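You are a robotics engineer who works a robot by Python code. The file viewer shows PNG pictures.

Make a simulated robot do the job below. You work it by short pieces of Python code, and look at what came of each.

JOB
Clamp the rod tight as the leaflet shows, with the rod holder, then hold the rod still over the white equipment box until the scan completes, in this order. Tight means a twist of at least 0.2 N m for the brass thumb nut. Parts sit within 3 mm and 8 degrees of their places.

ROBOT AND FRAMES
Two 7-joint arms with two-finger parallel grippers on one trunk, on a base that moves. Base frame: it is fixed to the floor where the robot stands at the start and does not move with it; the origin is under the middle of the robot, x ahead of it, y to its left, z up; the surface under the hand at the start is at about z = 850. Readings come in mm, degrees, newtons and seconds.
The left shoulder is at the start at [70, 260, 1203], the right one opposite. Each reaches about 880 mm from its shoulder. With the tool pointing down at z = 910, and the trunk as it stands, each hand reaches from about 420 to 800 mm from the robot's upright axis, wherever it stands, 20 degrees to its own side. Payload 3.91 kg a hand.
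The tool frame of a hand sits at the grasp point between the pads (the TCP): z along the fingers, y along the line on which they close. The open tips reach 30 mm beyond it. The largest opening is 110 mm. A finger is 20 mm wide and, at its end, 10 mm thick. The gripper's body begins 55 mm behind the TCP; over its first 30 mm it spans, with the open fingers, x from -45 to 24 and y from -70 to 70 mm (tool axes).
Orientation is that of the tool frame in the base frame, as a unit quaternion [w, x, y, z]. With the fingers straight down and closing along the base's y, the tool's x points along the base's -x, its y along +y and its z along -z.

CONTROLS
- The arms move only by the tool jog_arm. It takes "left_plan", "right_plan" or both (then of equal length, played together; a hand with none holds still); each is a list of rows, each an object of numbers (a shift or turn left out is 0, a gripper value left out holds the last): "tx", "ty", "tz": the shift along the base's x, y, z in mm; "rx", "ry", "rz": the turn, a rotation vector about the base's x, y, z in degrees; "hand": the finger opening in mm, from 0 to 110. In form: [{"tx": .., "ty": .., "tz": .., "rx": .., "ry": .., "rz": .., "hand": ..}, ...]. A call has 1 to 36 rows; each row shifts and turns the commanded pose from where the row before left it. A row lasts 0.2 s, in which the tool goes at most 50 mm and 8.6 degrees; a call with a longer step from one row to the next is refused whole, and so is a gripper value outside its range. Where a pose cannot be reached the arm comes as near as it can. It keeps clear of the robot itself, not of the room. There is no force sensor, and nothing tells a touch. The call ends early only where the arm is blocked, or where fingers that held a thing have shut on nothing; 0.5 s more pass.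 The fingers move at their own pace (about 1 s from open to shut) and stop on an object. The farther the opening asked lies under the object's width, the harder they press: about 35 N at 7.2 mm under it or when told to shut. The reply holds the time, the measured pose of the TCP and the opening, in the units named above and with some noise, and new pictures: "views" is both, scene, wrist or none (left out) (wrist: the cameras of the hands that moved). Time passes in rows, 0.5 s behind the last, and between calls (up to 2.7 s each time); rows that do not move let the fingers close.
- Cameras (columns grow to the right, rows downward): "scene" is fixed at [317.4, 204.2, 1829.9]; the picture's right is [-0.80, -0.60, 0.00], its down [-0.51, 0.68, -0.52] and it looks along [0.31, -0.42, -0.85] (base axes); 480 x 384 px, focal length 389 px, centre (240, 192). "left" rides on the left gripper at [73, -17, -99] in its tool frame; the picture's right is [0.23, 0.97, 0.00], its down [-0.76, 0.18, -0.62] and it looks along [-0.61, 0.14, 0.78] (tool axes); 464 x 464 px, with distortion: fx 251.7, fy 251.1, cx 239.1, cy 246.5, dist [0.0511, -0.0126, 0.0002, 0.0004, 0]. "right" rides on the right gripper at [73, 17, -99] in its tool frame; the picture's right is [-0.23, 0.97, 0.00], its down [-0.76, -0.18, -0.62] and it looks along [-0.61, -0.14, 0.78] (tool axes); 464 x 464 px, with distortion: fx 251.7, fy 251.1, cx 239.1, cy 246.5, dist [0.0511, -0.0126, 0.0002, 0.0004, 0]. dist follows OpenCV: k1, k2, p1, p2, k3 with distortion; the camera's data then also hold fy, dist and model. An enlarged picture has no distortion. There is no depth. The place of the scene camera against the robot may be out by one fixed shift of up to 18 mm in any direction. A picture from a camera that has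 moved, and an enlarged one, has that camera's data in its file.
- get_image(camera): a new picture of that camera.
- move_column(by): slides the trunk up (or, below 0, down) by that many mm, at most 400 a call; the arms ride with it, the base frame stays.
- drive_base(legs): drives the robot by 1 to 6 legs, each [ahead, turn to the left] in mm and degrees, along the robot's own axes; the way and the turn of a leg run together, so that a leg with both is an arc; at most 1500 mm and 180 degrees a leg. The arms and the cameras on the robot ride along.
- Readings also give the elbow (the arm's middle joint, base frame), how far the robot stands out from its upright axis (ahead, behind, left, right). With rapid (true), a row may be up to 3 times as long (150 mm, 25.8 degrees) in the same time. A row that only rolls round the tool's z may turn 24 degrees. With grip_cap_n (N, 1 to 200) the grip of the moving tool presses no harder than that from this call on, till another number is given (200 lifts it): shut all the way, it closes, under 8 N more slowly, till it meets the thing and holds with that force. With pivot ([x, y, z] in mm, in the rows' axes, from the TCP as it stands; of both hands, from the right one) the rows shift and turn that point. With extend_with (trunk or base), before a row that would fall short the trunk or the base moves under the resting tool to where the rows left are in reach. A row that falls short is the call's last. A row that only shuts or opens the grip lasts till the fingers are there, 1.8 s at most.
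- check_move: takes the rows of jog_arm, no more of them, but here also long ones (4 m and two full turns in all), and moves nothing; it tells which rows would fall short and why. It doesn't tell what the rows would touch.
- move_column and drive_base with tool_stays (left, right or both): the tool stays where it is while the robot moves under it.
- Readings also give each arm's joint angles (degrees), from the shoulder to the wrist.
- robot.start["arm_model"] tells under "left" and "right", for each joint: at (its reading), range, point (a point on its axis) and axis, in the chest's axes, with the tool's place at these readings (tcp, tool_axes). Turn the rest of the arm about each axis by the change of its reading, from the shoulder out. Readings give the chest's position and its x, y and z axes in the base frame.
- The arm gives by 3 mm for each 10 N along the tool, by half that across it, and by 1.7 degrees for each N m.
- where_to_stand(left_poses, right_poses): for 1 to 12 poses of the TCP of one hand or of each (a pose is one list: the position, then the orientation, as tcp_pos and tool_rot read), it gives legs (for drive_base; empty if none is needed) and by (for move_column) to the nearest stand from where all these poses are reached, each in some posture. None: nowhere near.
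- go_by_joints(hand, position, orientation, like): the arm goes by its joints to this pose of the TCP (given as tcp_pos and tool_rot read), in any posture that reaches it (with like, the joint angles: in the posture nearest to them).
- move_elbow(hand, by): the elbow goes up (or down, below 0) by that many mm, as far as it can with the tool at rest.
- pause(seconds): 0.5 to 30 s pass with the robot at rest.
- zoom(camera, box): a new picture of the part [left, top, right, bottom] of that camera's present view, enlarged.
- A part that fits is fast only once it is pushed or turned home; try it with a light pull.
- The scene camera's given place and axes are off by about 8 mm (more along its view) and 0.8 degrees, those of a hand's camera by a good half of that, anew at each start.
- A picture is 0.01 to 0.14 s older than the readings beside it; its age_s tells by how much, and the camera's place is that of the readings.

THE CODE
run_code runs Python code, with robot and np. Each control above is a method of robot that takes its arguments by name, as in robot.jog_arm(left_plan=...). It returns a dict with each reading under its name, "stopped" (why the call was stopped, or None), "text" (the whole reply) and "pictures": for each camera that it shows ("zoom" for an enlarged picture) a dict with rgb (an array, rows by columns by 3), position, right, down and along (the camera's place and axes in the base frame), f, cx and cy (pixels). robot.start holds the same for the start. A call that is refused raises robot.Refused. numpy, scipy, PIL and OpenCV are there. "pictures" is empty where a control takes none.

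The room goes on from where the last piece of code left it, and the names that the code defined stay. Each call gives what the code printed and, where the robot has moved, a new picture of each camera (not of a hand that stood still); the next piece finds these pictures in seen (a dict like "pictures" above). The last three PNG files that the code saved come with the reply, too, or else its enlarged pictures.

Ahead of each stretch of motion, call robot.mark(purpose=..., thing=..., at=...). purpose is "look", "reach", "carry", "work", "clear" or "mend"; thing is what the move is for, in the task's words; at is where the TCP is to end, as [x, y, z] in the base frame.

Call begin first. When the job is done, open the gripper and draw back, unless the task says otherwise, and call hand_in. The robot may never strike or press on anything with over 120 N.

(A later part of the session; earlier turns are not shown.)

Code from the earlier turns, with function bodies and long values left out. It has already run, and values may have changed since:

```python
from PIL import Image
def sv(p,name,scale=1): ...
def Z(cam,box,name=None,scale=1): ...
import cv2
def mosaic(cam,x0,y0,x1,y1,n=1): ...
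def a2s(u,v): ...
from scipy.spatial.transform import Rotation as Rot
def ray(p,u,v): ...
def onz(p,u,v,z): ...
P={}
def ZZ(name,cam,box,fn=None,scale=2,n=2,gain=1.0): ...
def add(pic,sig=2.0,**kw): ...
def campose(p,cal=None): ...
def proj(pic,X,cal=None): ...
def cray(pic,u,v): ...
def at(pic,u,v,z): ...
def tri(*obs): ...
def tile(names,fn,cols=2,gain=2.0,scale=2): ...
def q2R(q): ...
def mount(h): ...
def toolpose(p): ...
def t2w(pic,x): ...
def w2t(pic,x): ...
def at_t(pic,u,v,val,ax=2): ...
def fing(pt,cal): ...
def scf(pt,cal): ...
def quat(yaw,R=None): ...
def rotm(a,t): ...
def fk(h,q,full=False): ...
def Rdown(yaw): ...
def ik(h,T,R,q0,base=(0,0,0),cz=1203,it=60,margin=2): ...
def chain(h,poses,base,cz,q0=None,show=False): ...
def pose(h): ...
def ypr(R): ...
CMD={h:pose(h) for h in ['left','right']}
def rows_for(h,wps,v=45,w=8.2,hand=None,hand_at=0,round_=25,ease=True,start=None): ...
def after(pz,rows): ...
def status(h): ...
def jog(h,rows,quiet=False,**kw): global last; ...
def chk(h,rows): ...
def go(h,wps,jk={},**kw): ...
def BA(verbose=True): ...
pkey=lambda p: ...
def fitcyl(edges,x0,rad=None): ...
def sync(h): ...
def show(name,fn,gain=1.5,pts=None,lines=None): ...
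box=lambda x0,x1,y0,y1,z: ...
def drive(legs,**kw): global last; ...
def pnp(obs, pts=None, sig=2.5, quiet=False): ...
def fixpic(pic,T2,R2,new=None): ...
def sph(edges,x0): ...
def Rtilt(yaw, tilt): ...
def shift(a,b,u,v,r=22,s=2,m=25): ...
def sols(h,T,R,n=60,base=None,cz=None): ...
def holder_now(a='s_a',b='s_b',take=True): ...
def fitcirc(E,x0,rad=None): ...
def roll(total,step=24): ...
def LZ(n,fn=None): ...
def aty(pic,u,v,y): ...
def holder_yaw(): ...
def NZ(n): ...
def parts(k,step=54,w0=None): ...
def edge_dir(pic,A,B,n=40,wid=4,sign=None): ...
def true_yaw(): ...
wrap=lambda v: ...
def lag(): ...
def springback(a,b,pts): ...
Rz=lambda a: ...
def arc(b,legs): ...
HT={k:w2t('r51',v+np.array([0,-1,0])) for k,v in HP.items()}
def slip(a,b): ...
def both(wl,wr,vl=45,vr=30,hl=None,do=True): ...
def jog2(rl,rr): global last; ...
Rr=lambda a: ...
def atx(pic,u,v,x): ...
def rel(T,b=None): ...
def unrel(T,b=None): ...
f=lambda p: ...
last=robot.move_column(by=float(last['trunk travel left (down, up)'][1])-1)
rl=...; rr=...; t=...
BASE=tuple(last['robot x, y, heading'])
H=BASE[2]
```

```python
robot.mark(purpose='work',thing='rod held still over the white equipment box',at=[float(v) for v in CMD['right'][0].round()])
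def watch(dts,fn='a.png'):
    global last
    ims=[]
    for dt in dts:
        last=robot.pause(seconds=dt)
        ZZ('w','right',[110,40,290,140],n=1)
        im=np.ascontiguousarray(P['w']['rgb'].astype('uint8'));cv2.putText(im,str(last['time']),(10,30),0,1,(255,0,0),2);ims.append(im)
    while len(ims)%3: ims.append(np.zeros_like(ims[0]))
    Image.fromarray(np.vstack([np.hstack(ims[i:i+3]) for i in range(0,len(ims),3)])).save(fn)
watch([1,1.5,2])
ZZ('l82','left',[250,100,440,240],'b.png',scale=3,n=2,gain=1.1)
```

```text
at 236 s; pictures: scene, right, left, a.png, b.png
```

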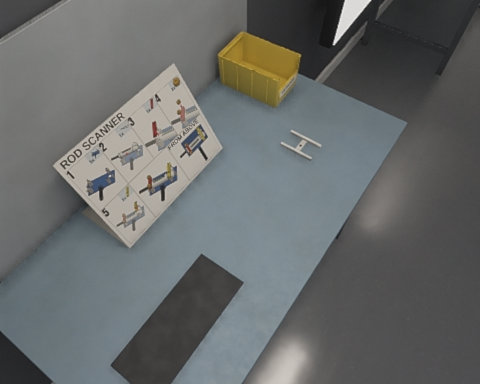

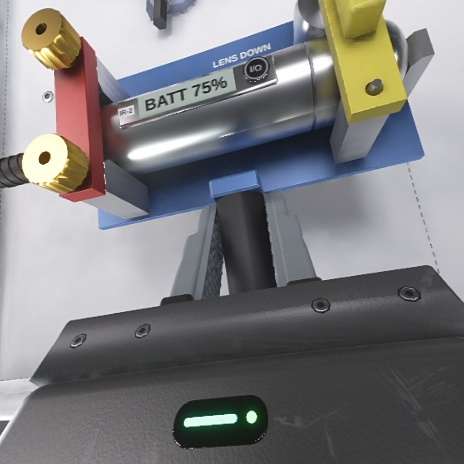

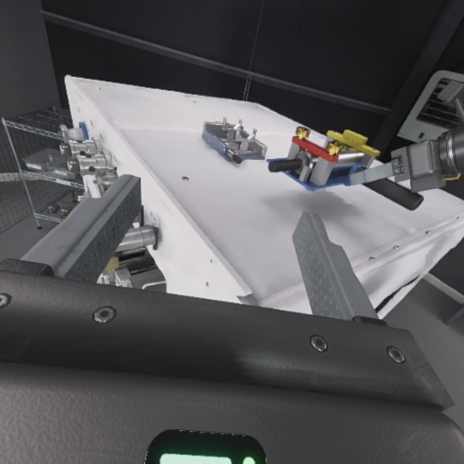

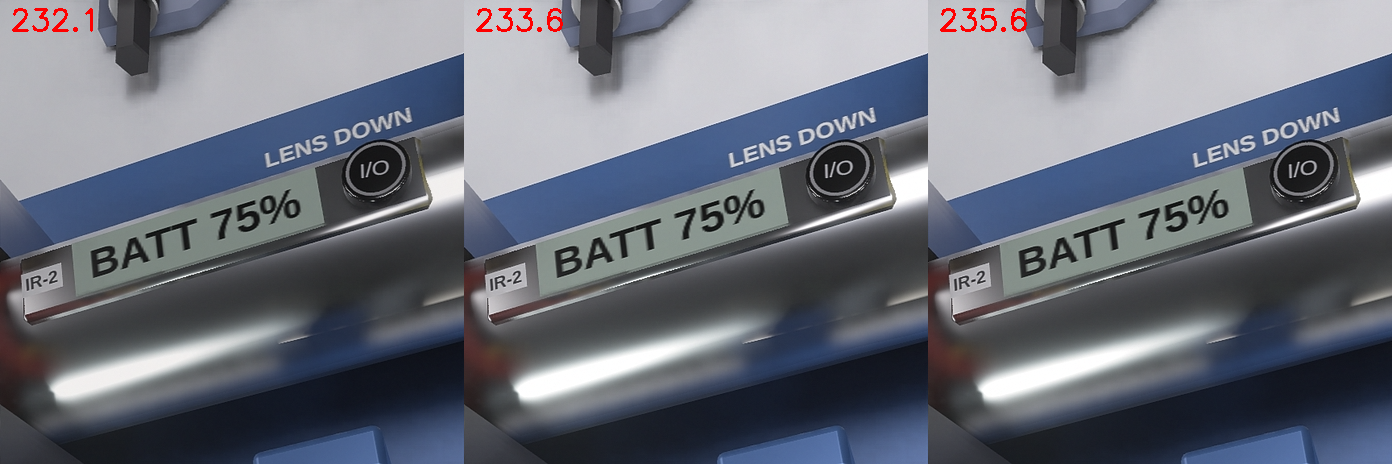

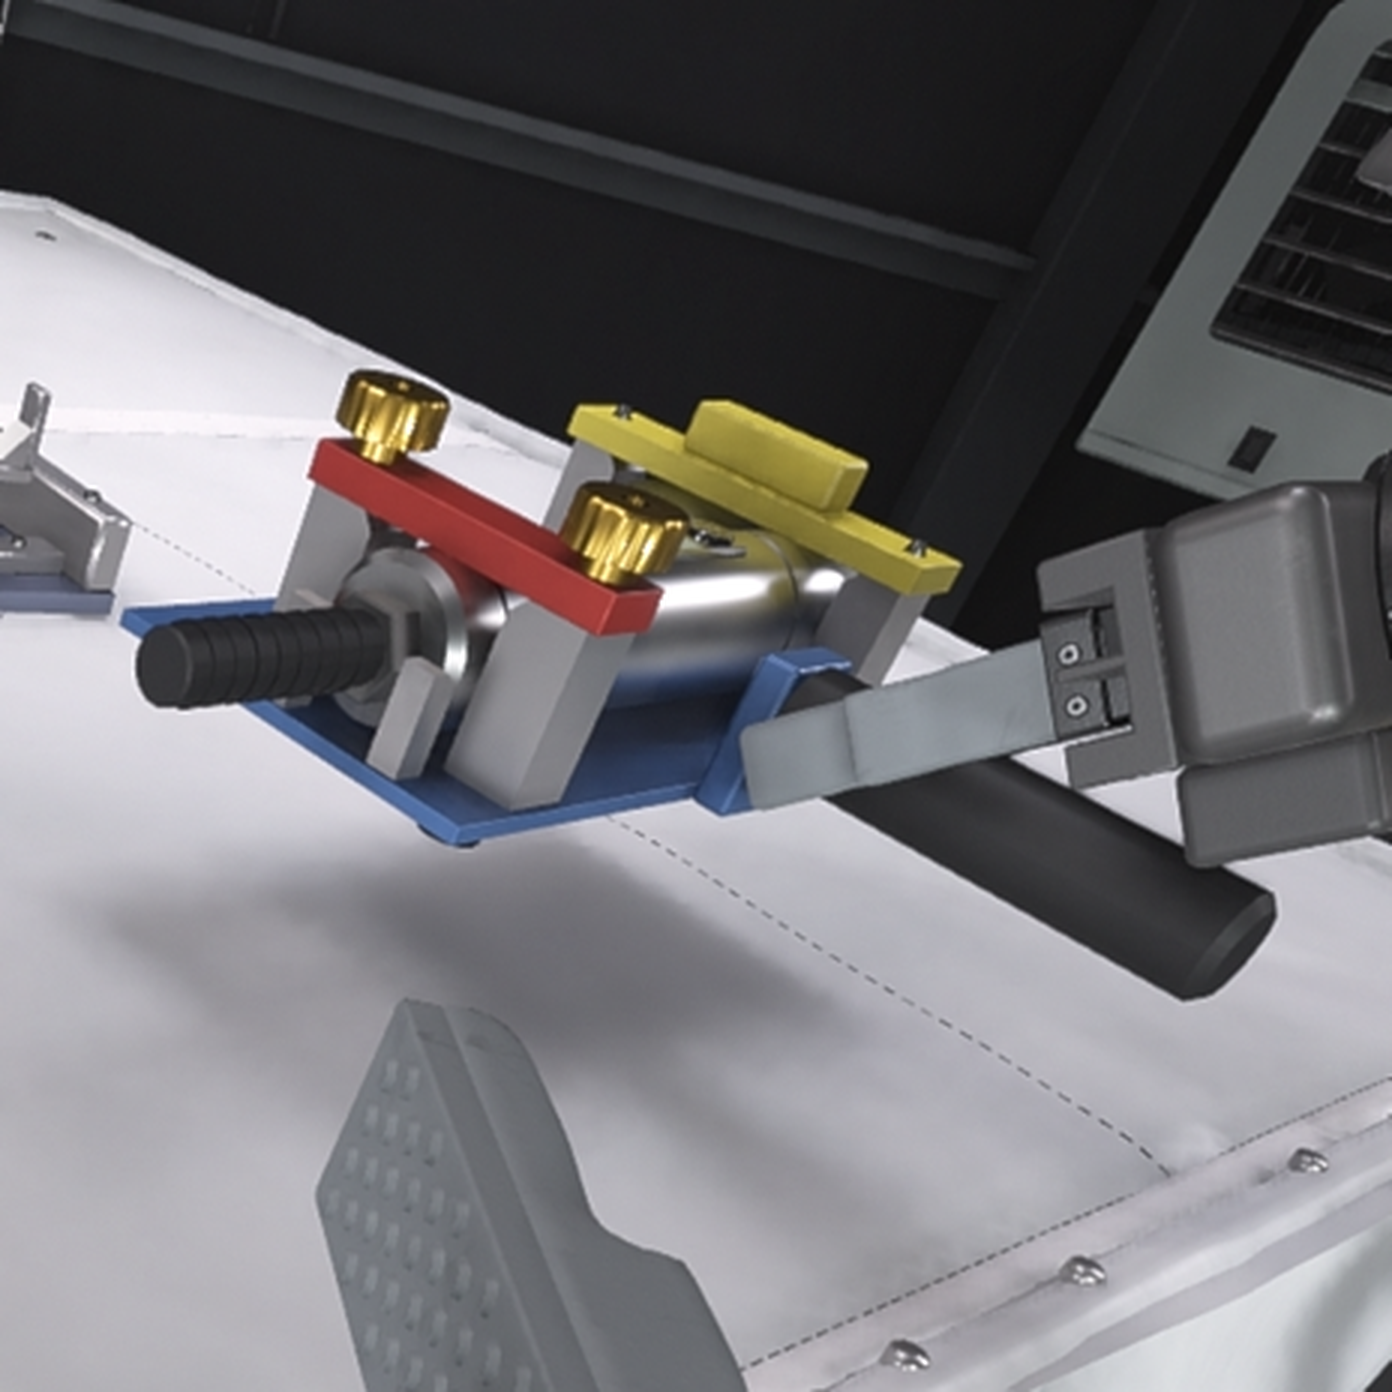

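```python
watch([2,3,4])
ZZ('r62','right',[0,0,232,232],'b.png',scale=3,n=2,gain=1.0)
ZZ('l83','left',[160,100,280,220],'c.png',scale=3,n=2,gain=1.0)
print('eyelet',tri(('l79',388,558),('l81',550,533)))
```

```text
eyelet (array([-2586.02, -1686.48,  1686.27]), [1.26, 1.26])
at 245 s; pictures: scene, a.png, b.png, c.png
```

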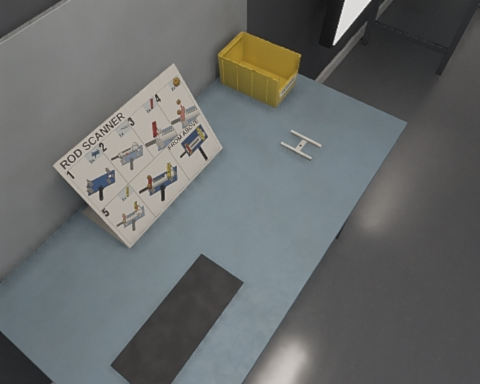

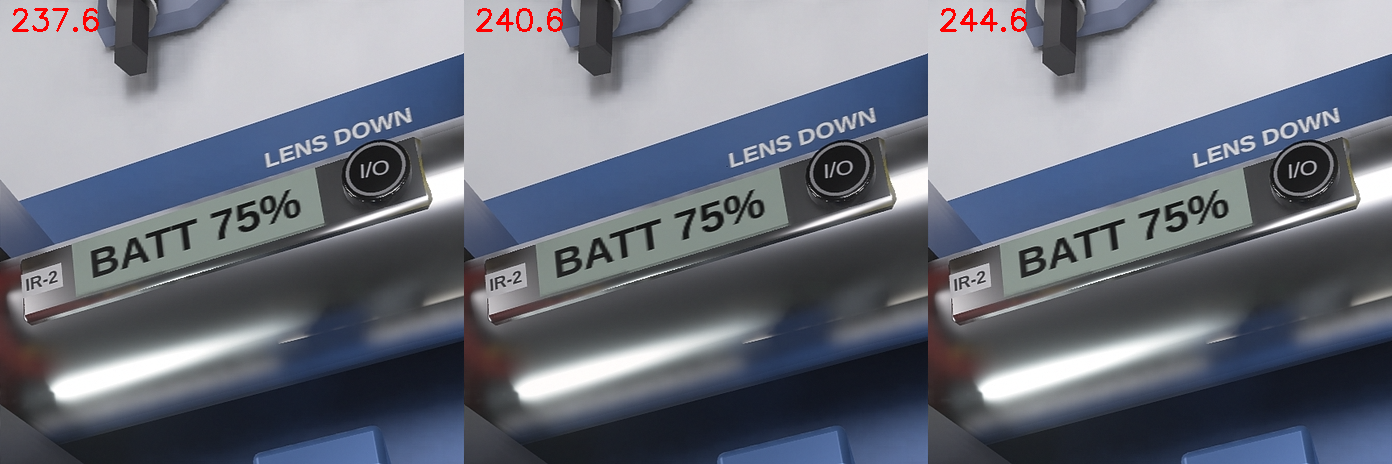

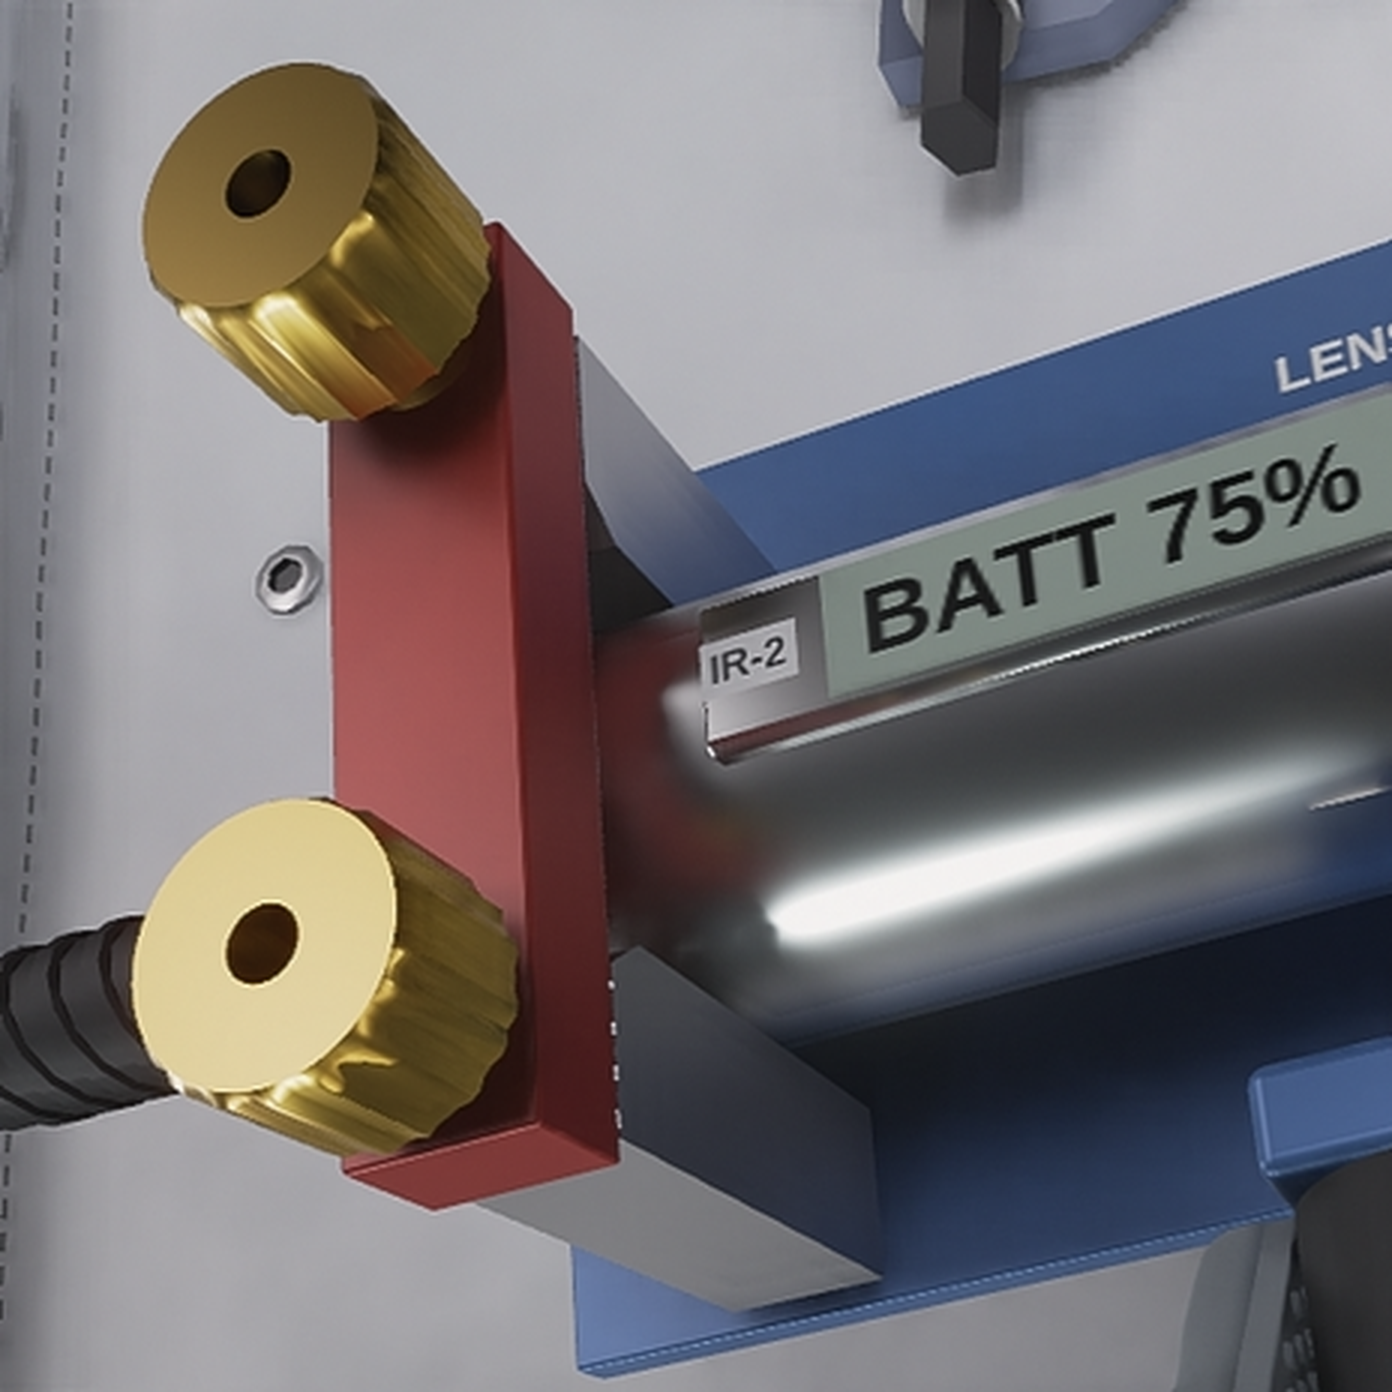

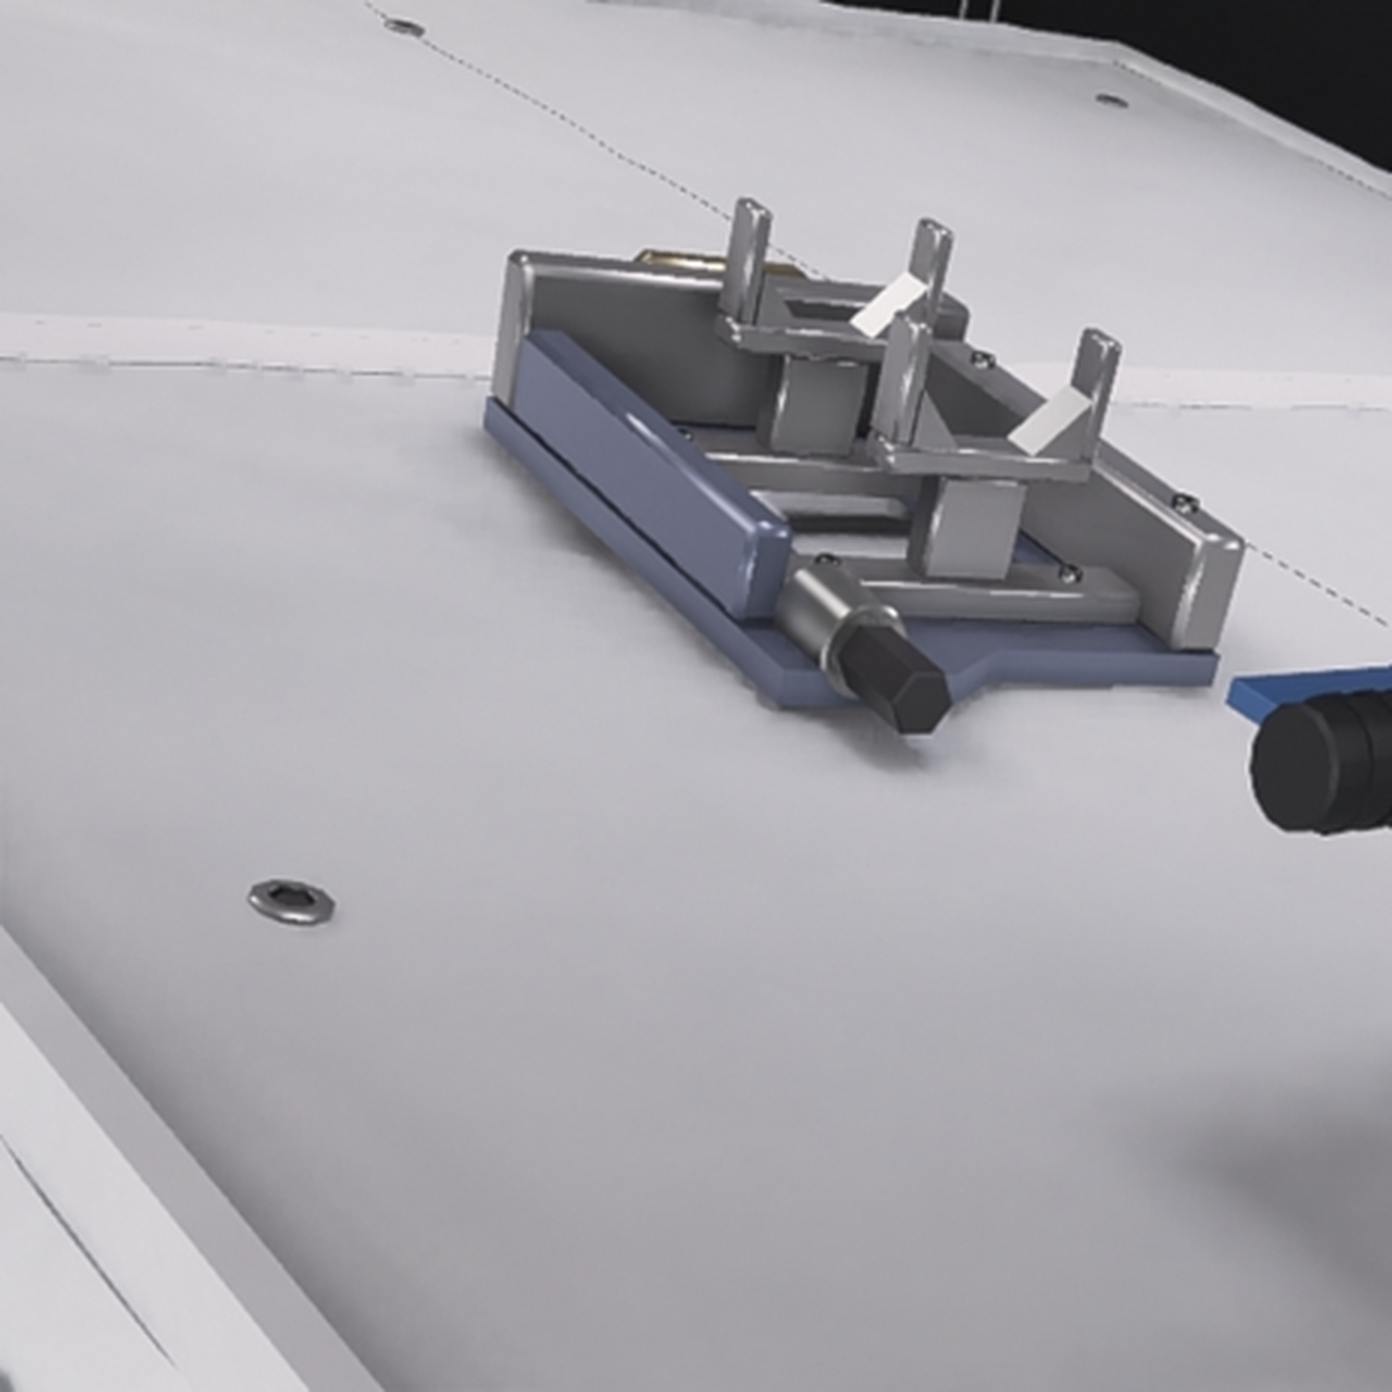

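```python
ZZ('l84','left',[40,70,170,210],'a.png',scale=3,n=2,gain=1.1)
ZZ('l85','left',[80,180,230,310],'b.png',scale=3,n=2,gain=1.1)
ZZ('r63','right',[260,0,464,190],'c.png',scale=3,n=2,gain=1.1)
print('eyelet',tri(('l83',291,900),('r62',288,578)), t2w('r62',HT['hole']))
print([k for k in P if k.startswith('s')][:60])
```

```text
eyelet (array([-2593.56, -1683.58,  1684.01]), [0.17, 0.17]) [-2475.13 -1375.82  1765.37]
['s1', 's2', 's3', 's4', 's5', 's6', 's7', 's8', 's9', 's10', 's11', 's12', 's13', 's14', 's15', 's16', 's17', 's18', 's19', 's20', 's21', 's22', 's23', 's24', 's25', 's26', 's_a', 's_b', 's27', 's28', 's29', 's30', 's31', 's32', 's33', 's34', 's35', 's36']
at 245 s; pictures: a.png, b.png, c.png
```

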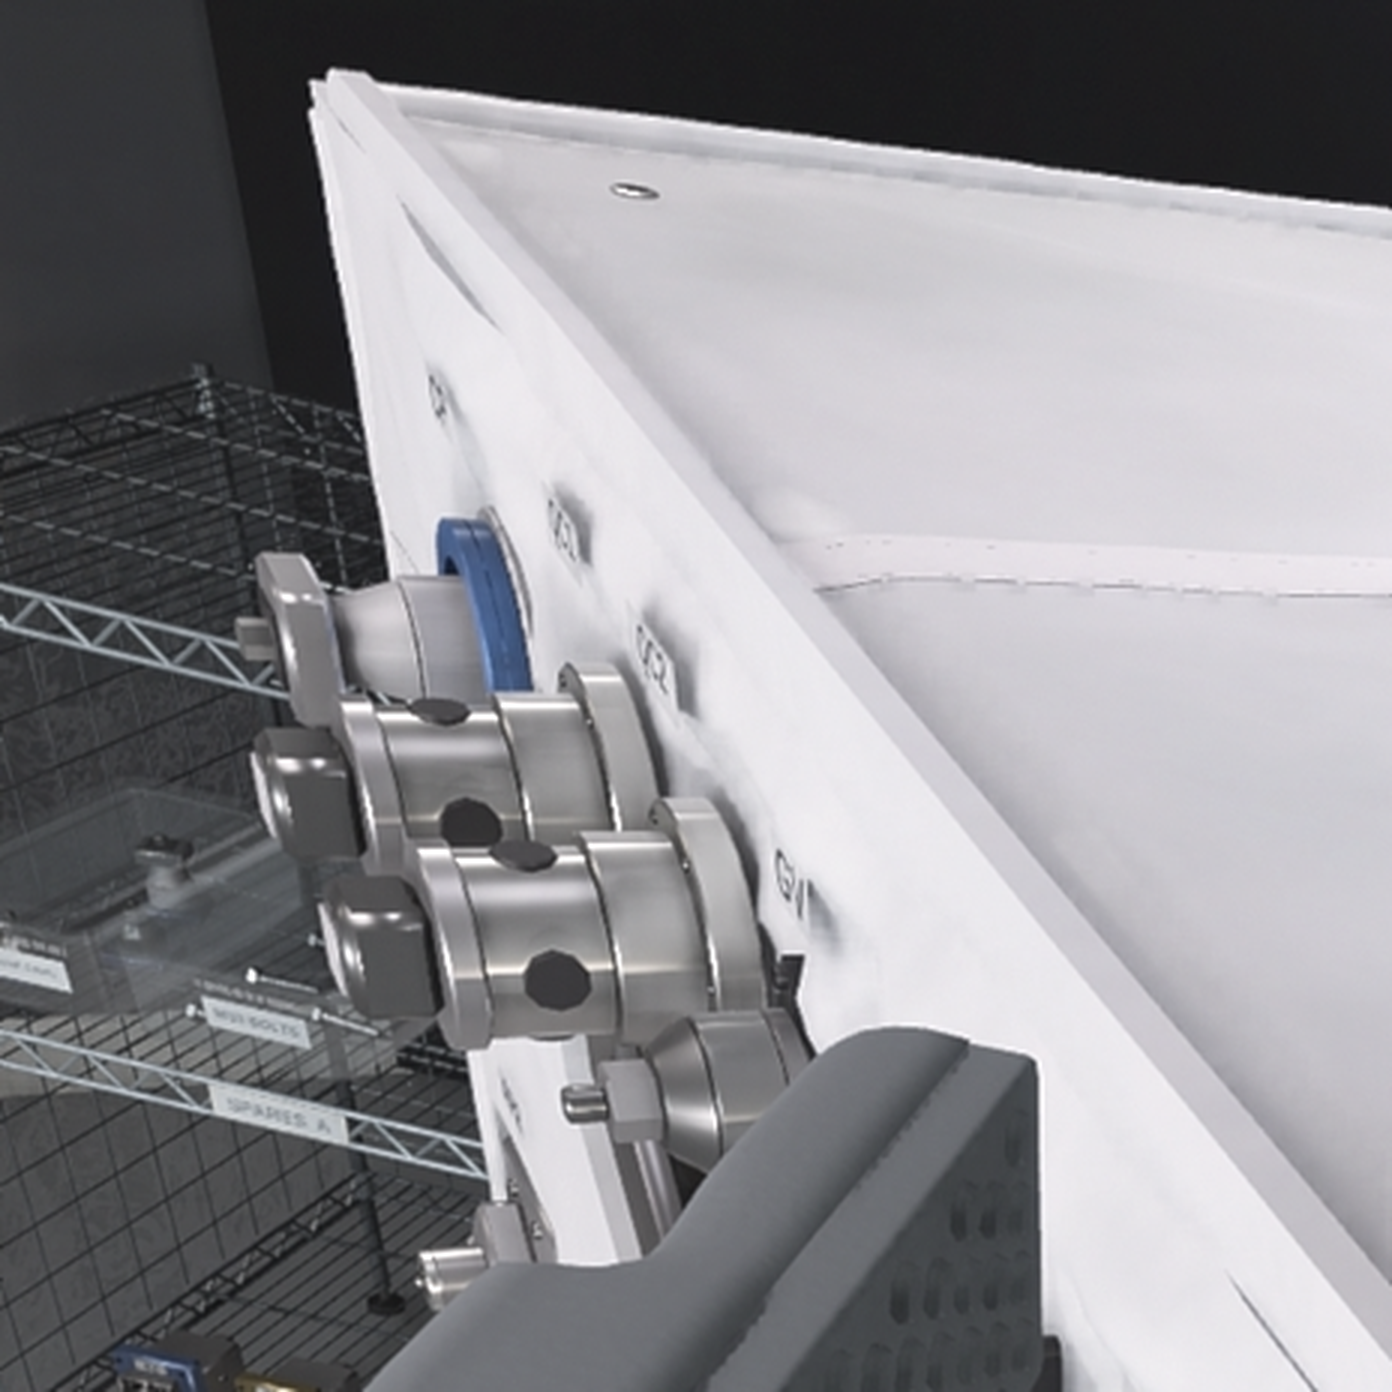

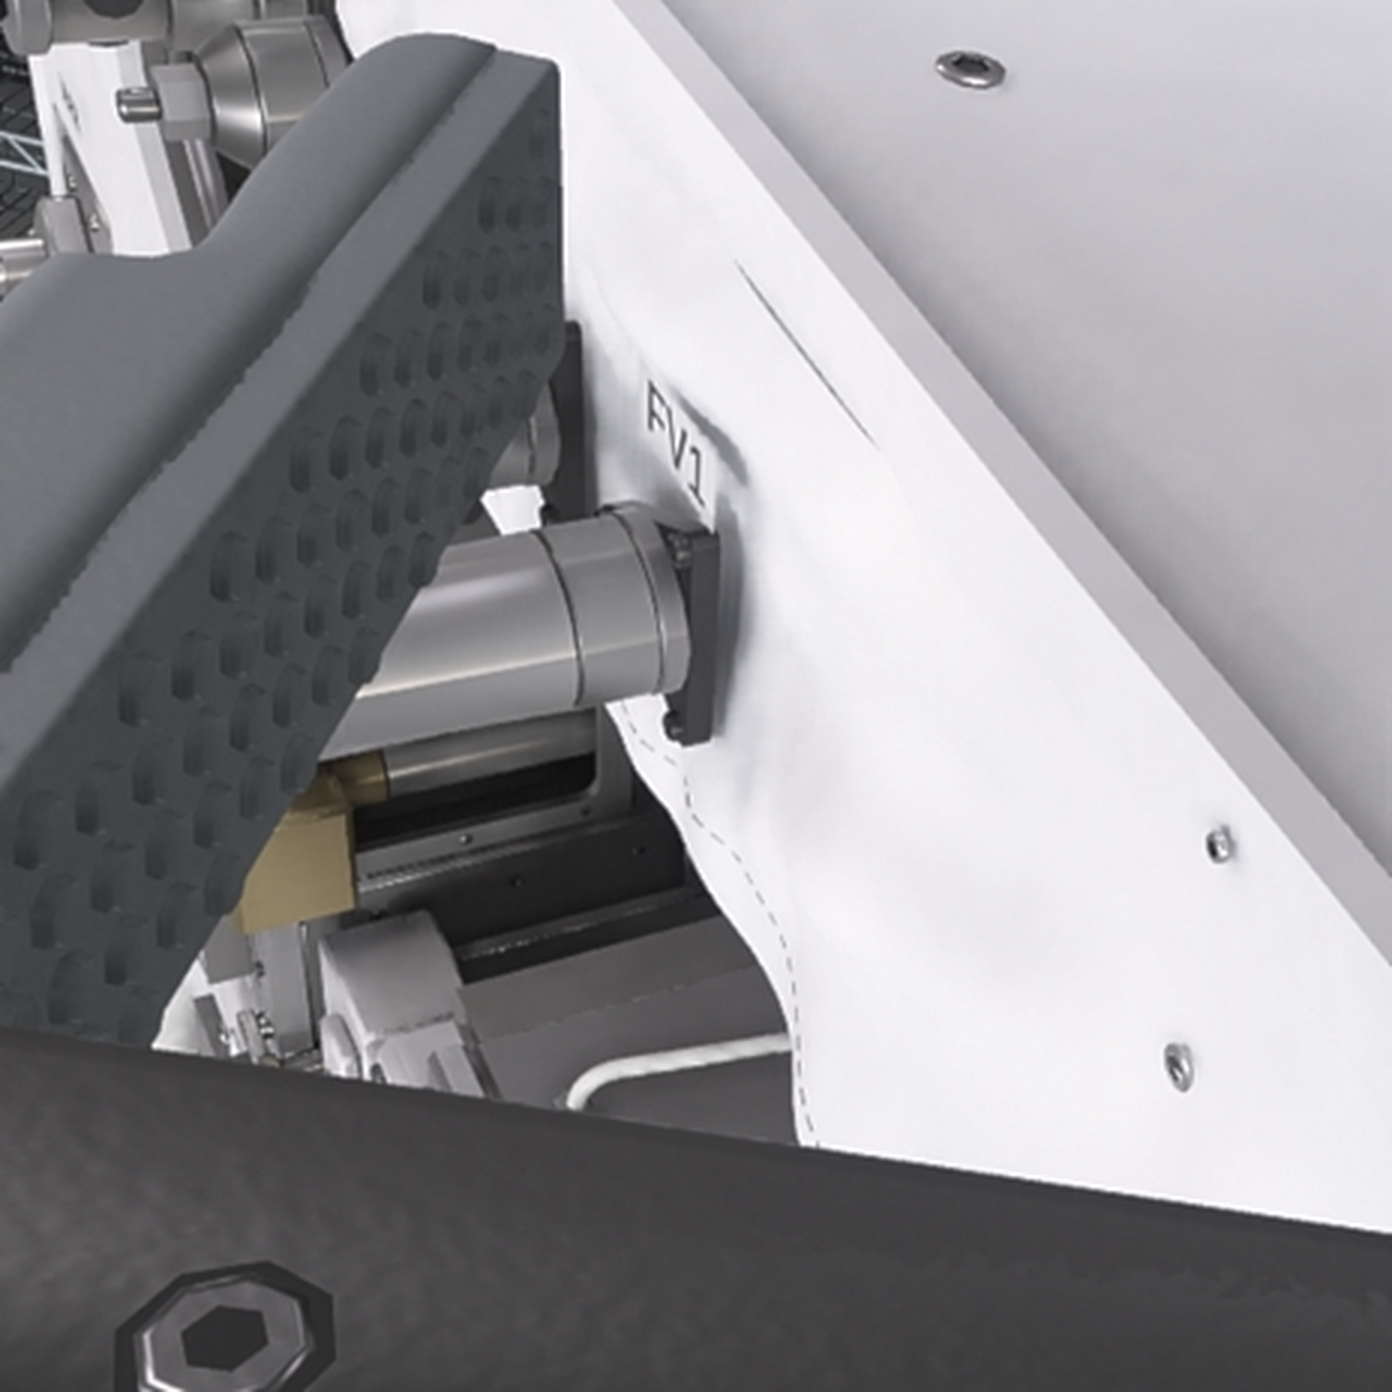

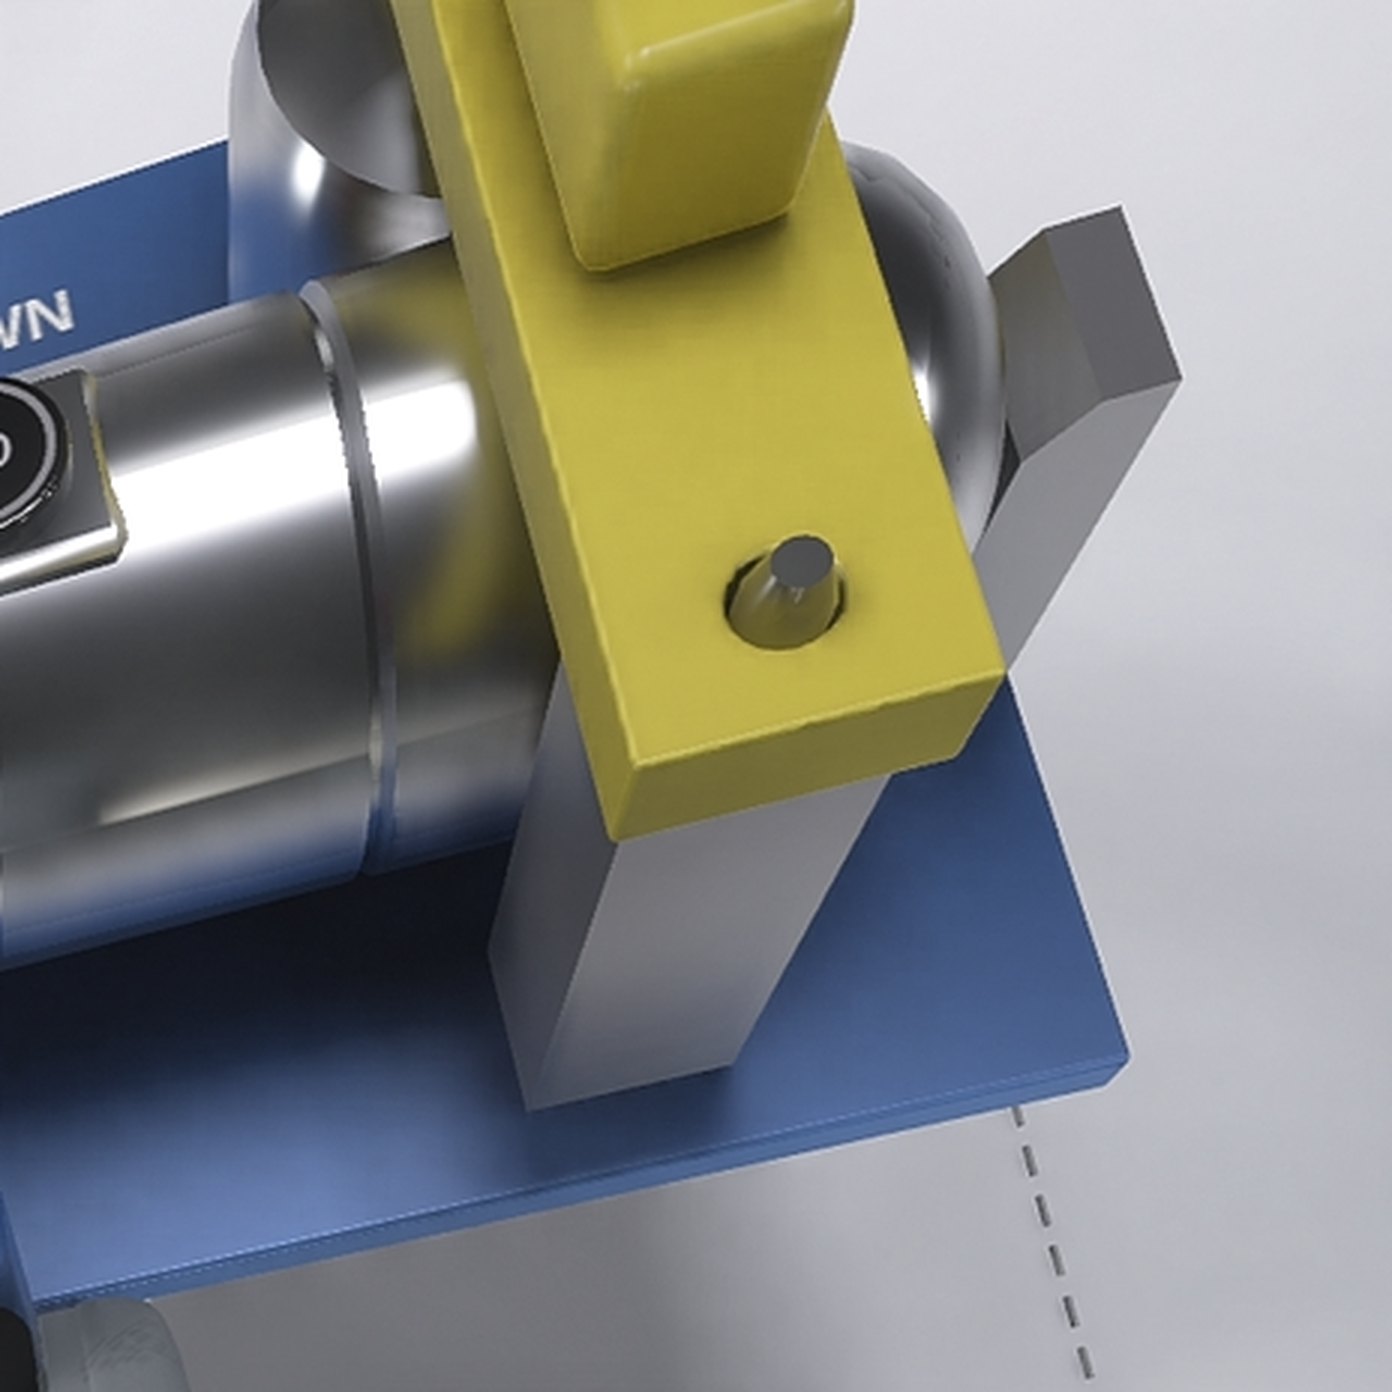

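```python
watch([3,3,4,4,4,4])
```

```text
at 267 s; pictures: scene, a.png
```

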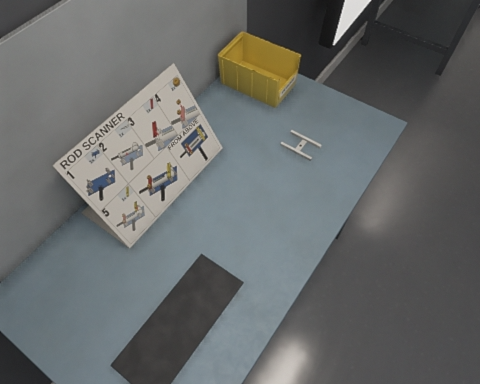

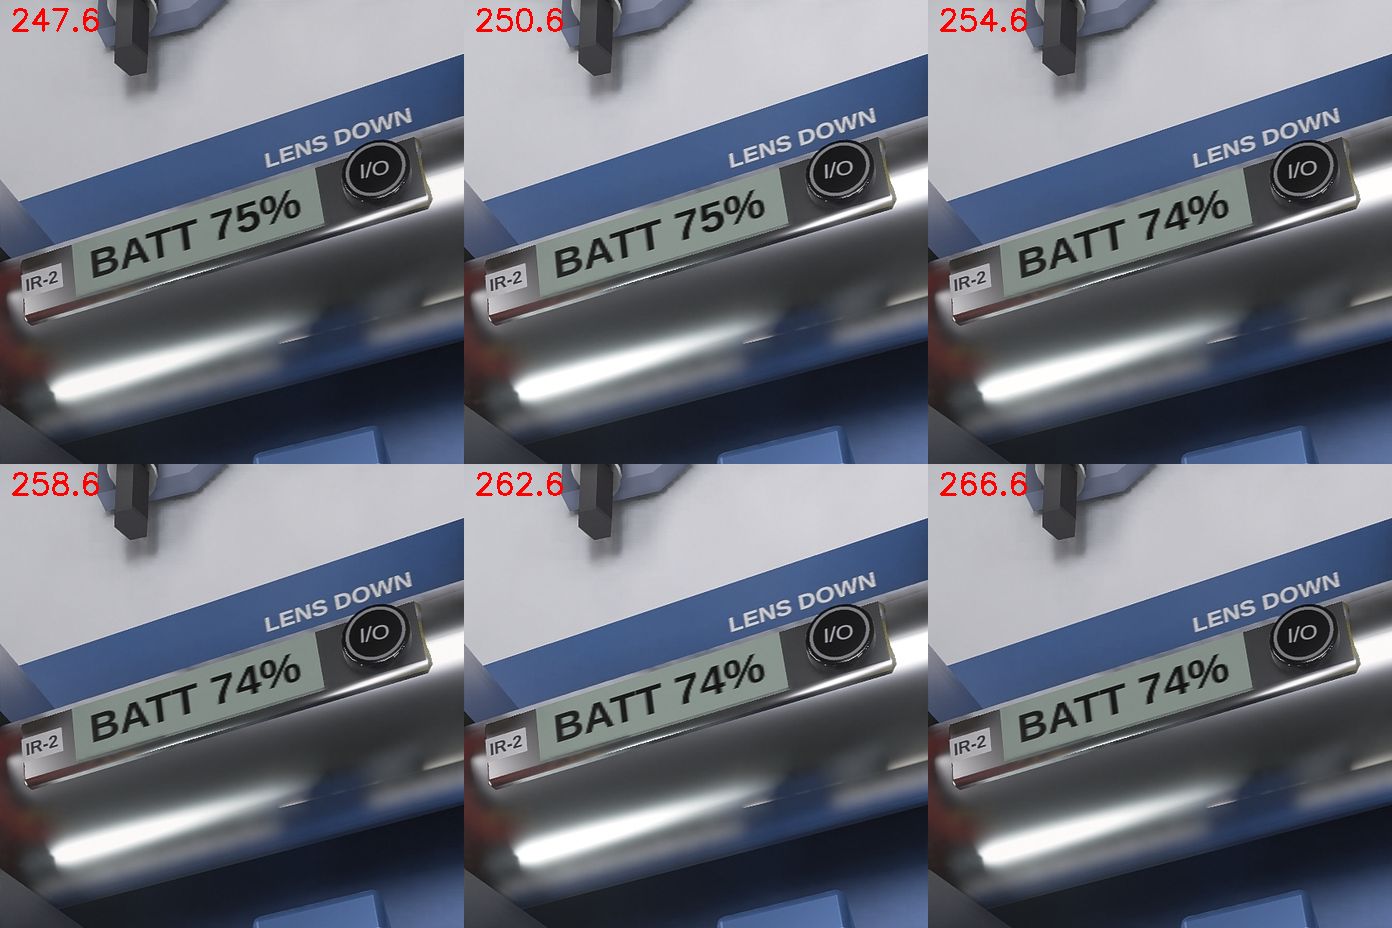

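```python
for nm,pic,uv,z in [('farL','l81',(203,240),1690),('farR','l81',(765,303),1690),('nearL','l81',(780,925),1690),('edge','l81',(1290,710),1690),('hex','l83',(922,703),1705),('cradNL','l83',(780,705),1686),('cradNR','l83',(1215,685),1686),('cradFL','l83',(485,428),1686),('seam','l82',(1170,1172),1686),('seam','l82',(610,820),1686),('band','l83',(200,350),1690)]:
    X=at(pic,*uv,z);print(nm,X.round(),unrel(X).round())
print('prong',tri(('l79',1088,296),('l83',1102,332)))
print('tail',unrel(at('l82',163,667,1790)))
print(unrel(CMD['right'][0]))
for T,y in [([570,-260,1755],180),([590,-260,1755],180),([610,-260,1755],180),([480,-250,1850],180),([440,-250,1880],180),([560,-260,1800],180),([560,-330,1800],200)]:
    rr=rows_for('right',[(rel(T),Rtilt(H+y,49))],v=20);print(T,y,len(rr),chk('right',rr))
```

```text
farL [-3329. -1786.  1690.] [1534.   70. 1690.]
farR [-3408.  -895.  1690.] [1561. -825. 1690.]
nearL [-2252. -1738.  1690.] [ 455.   84. 1690.]
edge [-2250. -1256.  1690.] [ 426. -397. 1690.]
hex [-2624. -1527.  1705.] [ 815. -148. 1705.]
cradNL [-2667. -1533.  1686.] [ 858. -145. 1686.]
cradNR [-2673. -1399.  1686.] [ 857. -279. 1686.]
cradFL [-2838. -1520.  1686.] [1028. -167. 1686.]
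seam [-2275. -1302.  1686.] [ 453. -353. 1686.]
seam [-2492. -1306.  1686.] [ 670. -361. 1686.]
band [-2876. -1583.  1690.] [1069. -106. 1690.]
prong (array([-2688.92, -1449.59,  1762.07]), [1.01, 1.01])
tail [ 608.36  -33.39 1790.  ]
[ 535.55 -219.9  1798.97]
[570, -260, 1755] 180 5 True
[590, -260, 1755] 180 6 True
[610, -260, 1755] 180 6 True
CHECK right hand would fall short: row 5 (row 5: joint 1, 5 at its end (1 is at the shoulder); short by 16.0 mm and 0.0 degrees; no clear posture reaches the last pose from here; it does with the tool turned by [-10.0, -1.0, 11.0] degrees about the base axes; with extend_with the robot looks for a place from which the rows are in reach)
[480, -250, 1850] 180 6 False
CHECK right hand would fall short: row 4, 5, 6, 7, 8 (row 4: joint 1, 5 at its end (1 is at the shoulder); short by 16.0 mm and 0.0 degrees; no clear posture reaches the last pose from here; it does with the tool turned by [10.0, 1.0, -11.0] degrees about the base axes; with extend_with the robot looks for a place from which the rows are in reach)
[440, -250, 1880] 180 8 False
[560, -260, 1800] 180 4 True
[560, -330, 1800] 200 7 True
at 267 s; pictures: scene
```

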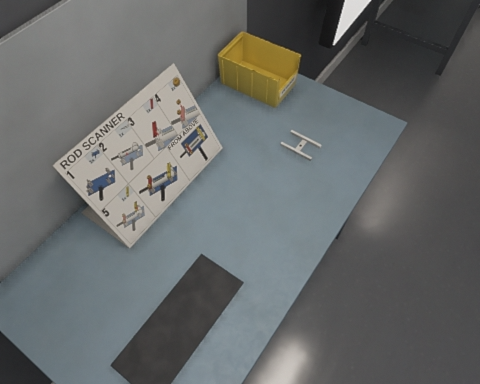

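```python
T=rel([605,-275,1762])
robot.mark(purpose='work',thing='rod held still over the white equipment box',at=[float(v) for v in T.round()])
go('right',[(T,Rtilt(H+180,49))],v=18)
print(unrel(last['right_elbow']),last['chest position'])
watch([0.5,1.5,2])
ZZ('l86','left',[200,90,440,280],'b.png',scale=3,n=2,gain=1.1)
```

```text
right cmd [-2421.93 -1388.18  1762.  ] [ 3.3  -3.79 48.95] | cam [-2420.8  -1387.56  1760.48] [ 3.08 -3.39 48.81] | read [-2420.8 -1388.   1761.1] w 28.0 q [ 159   13 -130   52  -74   36  -53] t 269.3
[ 226.01 -322.44 1768.  ] [-1804.7, -1627.4, 1425.2]
at 273 s; pictures: scene, right, left, a.png, b.png
```

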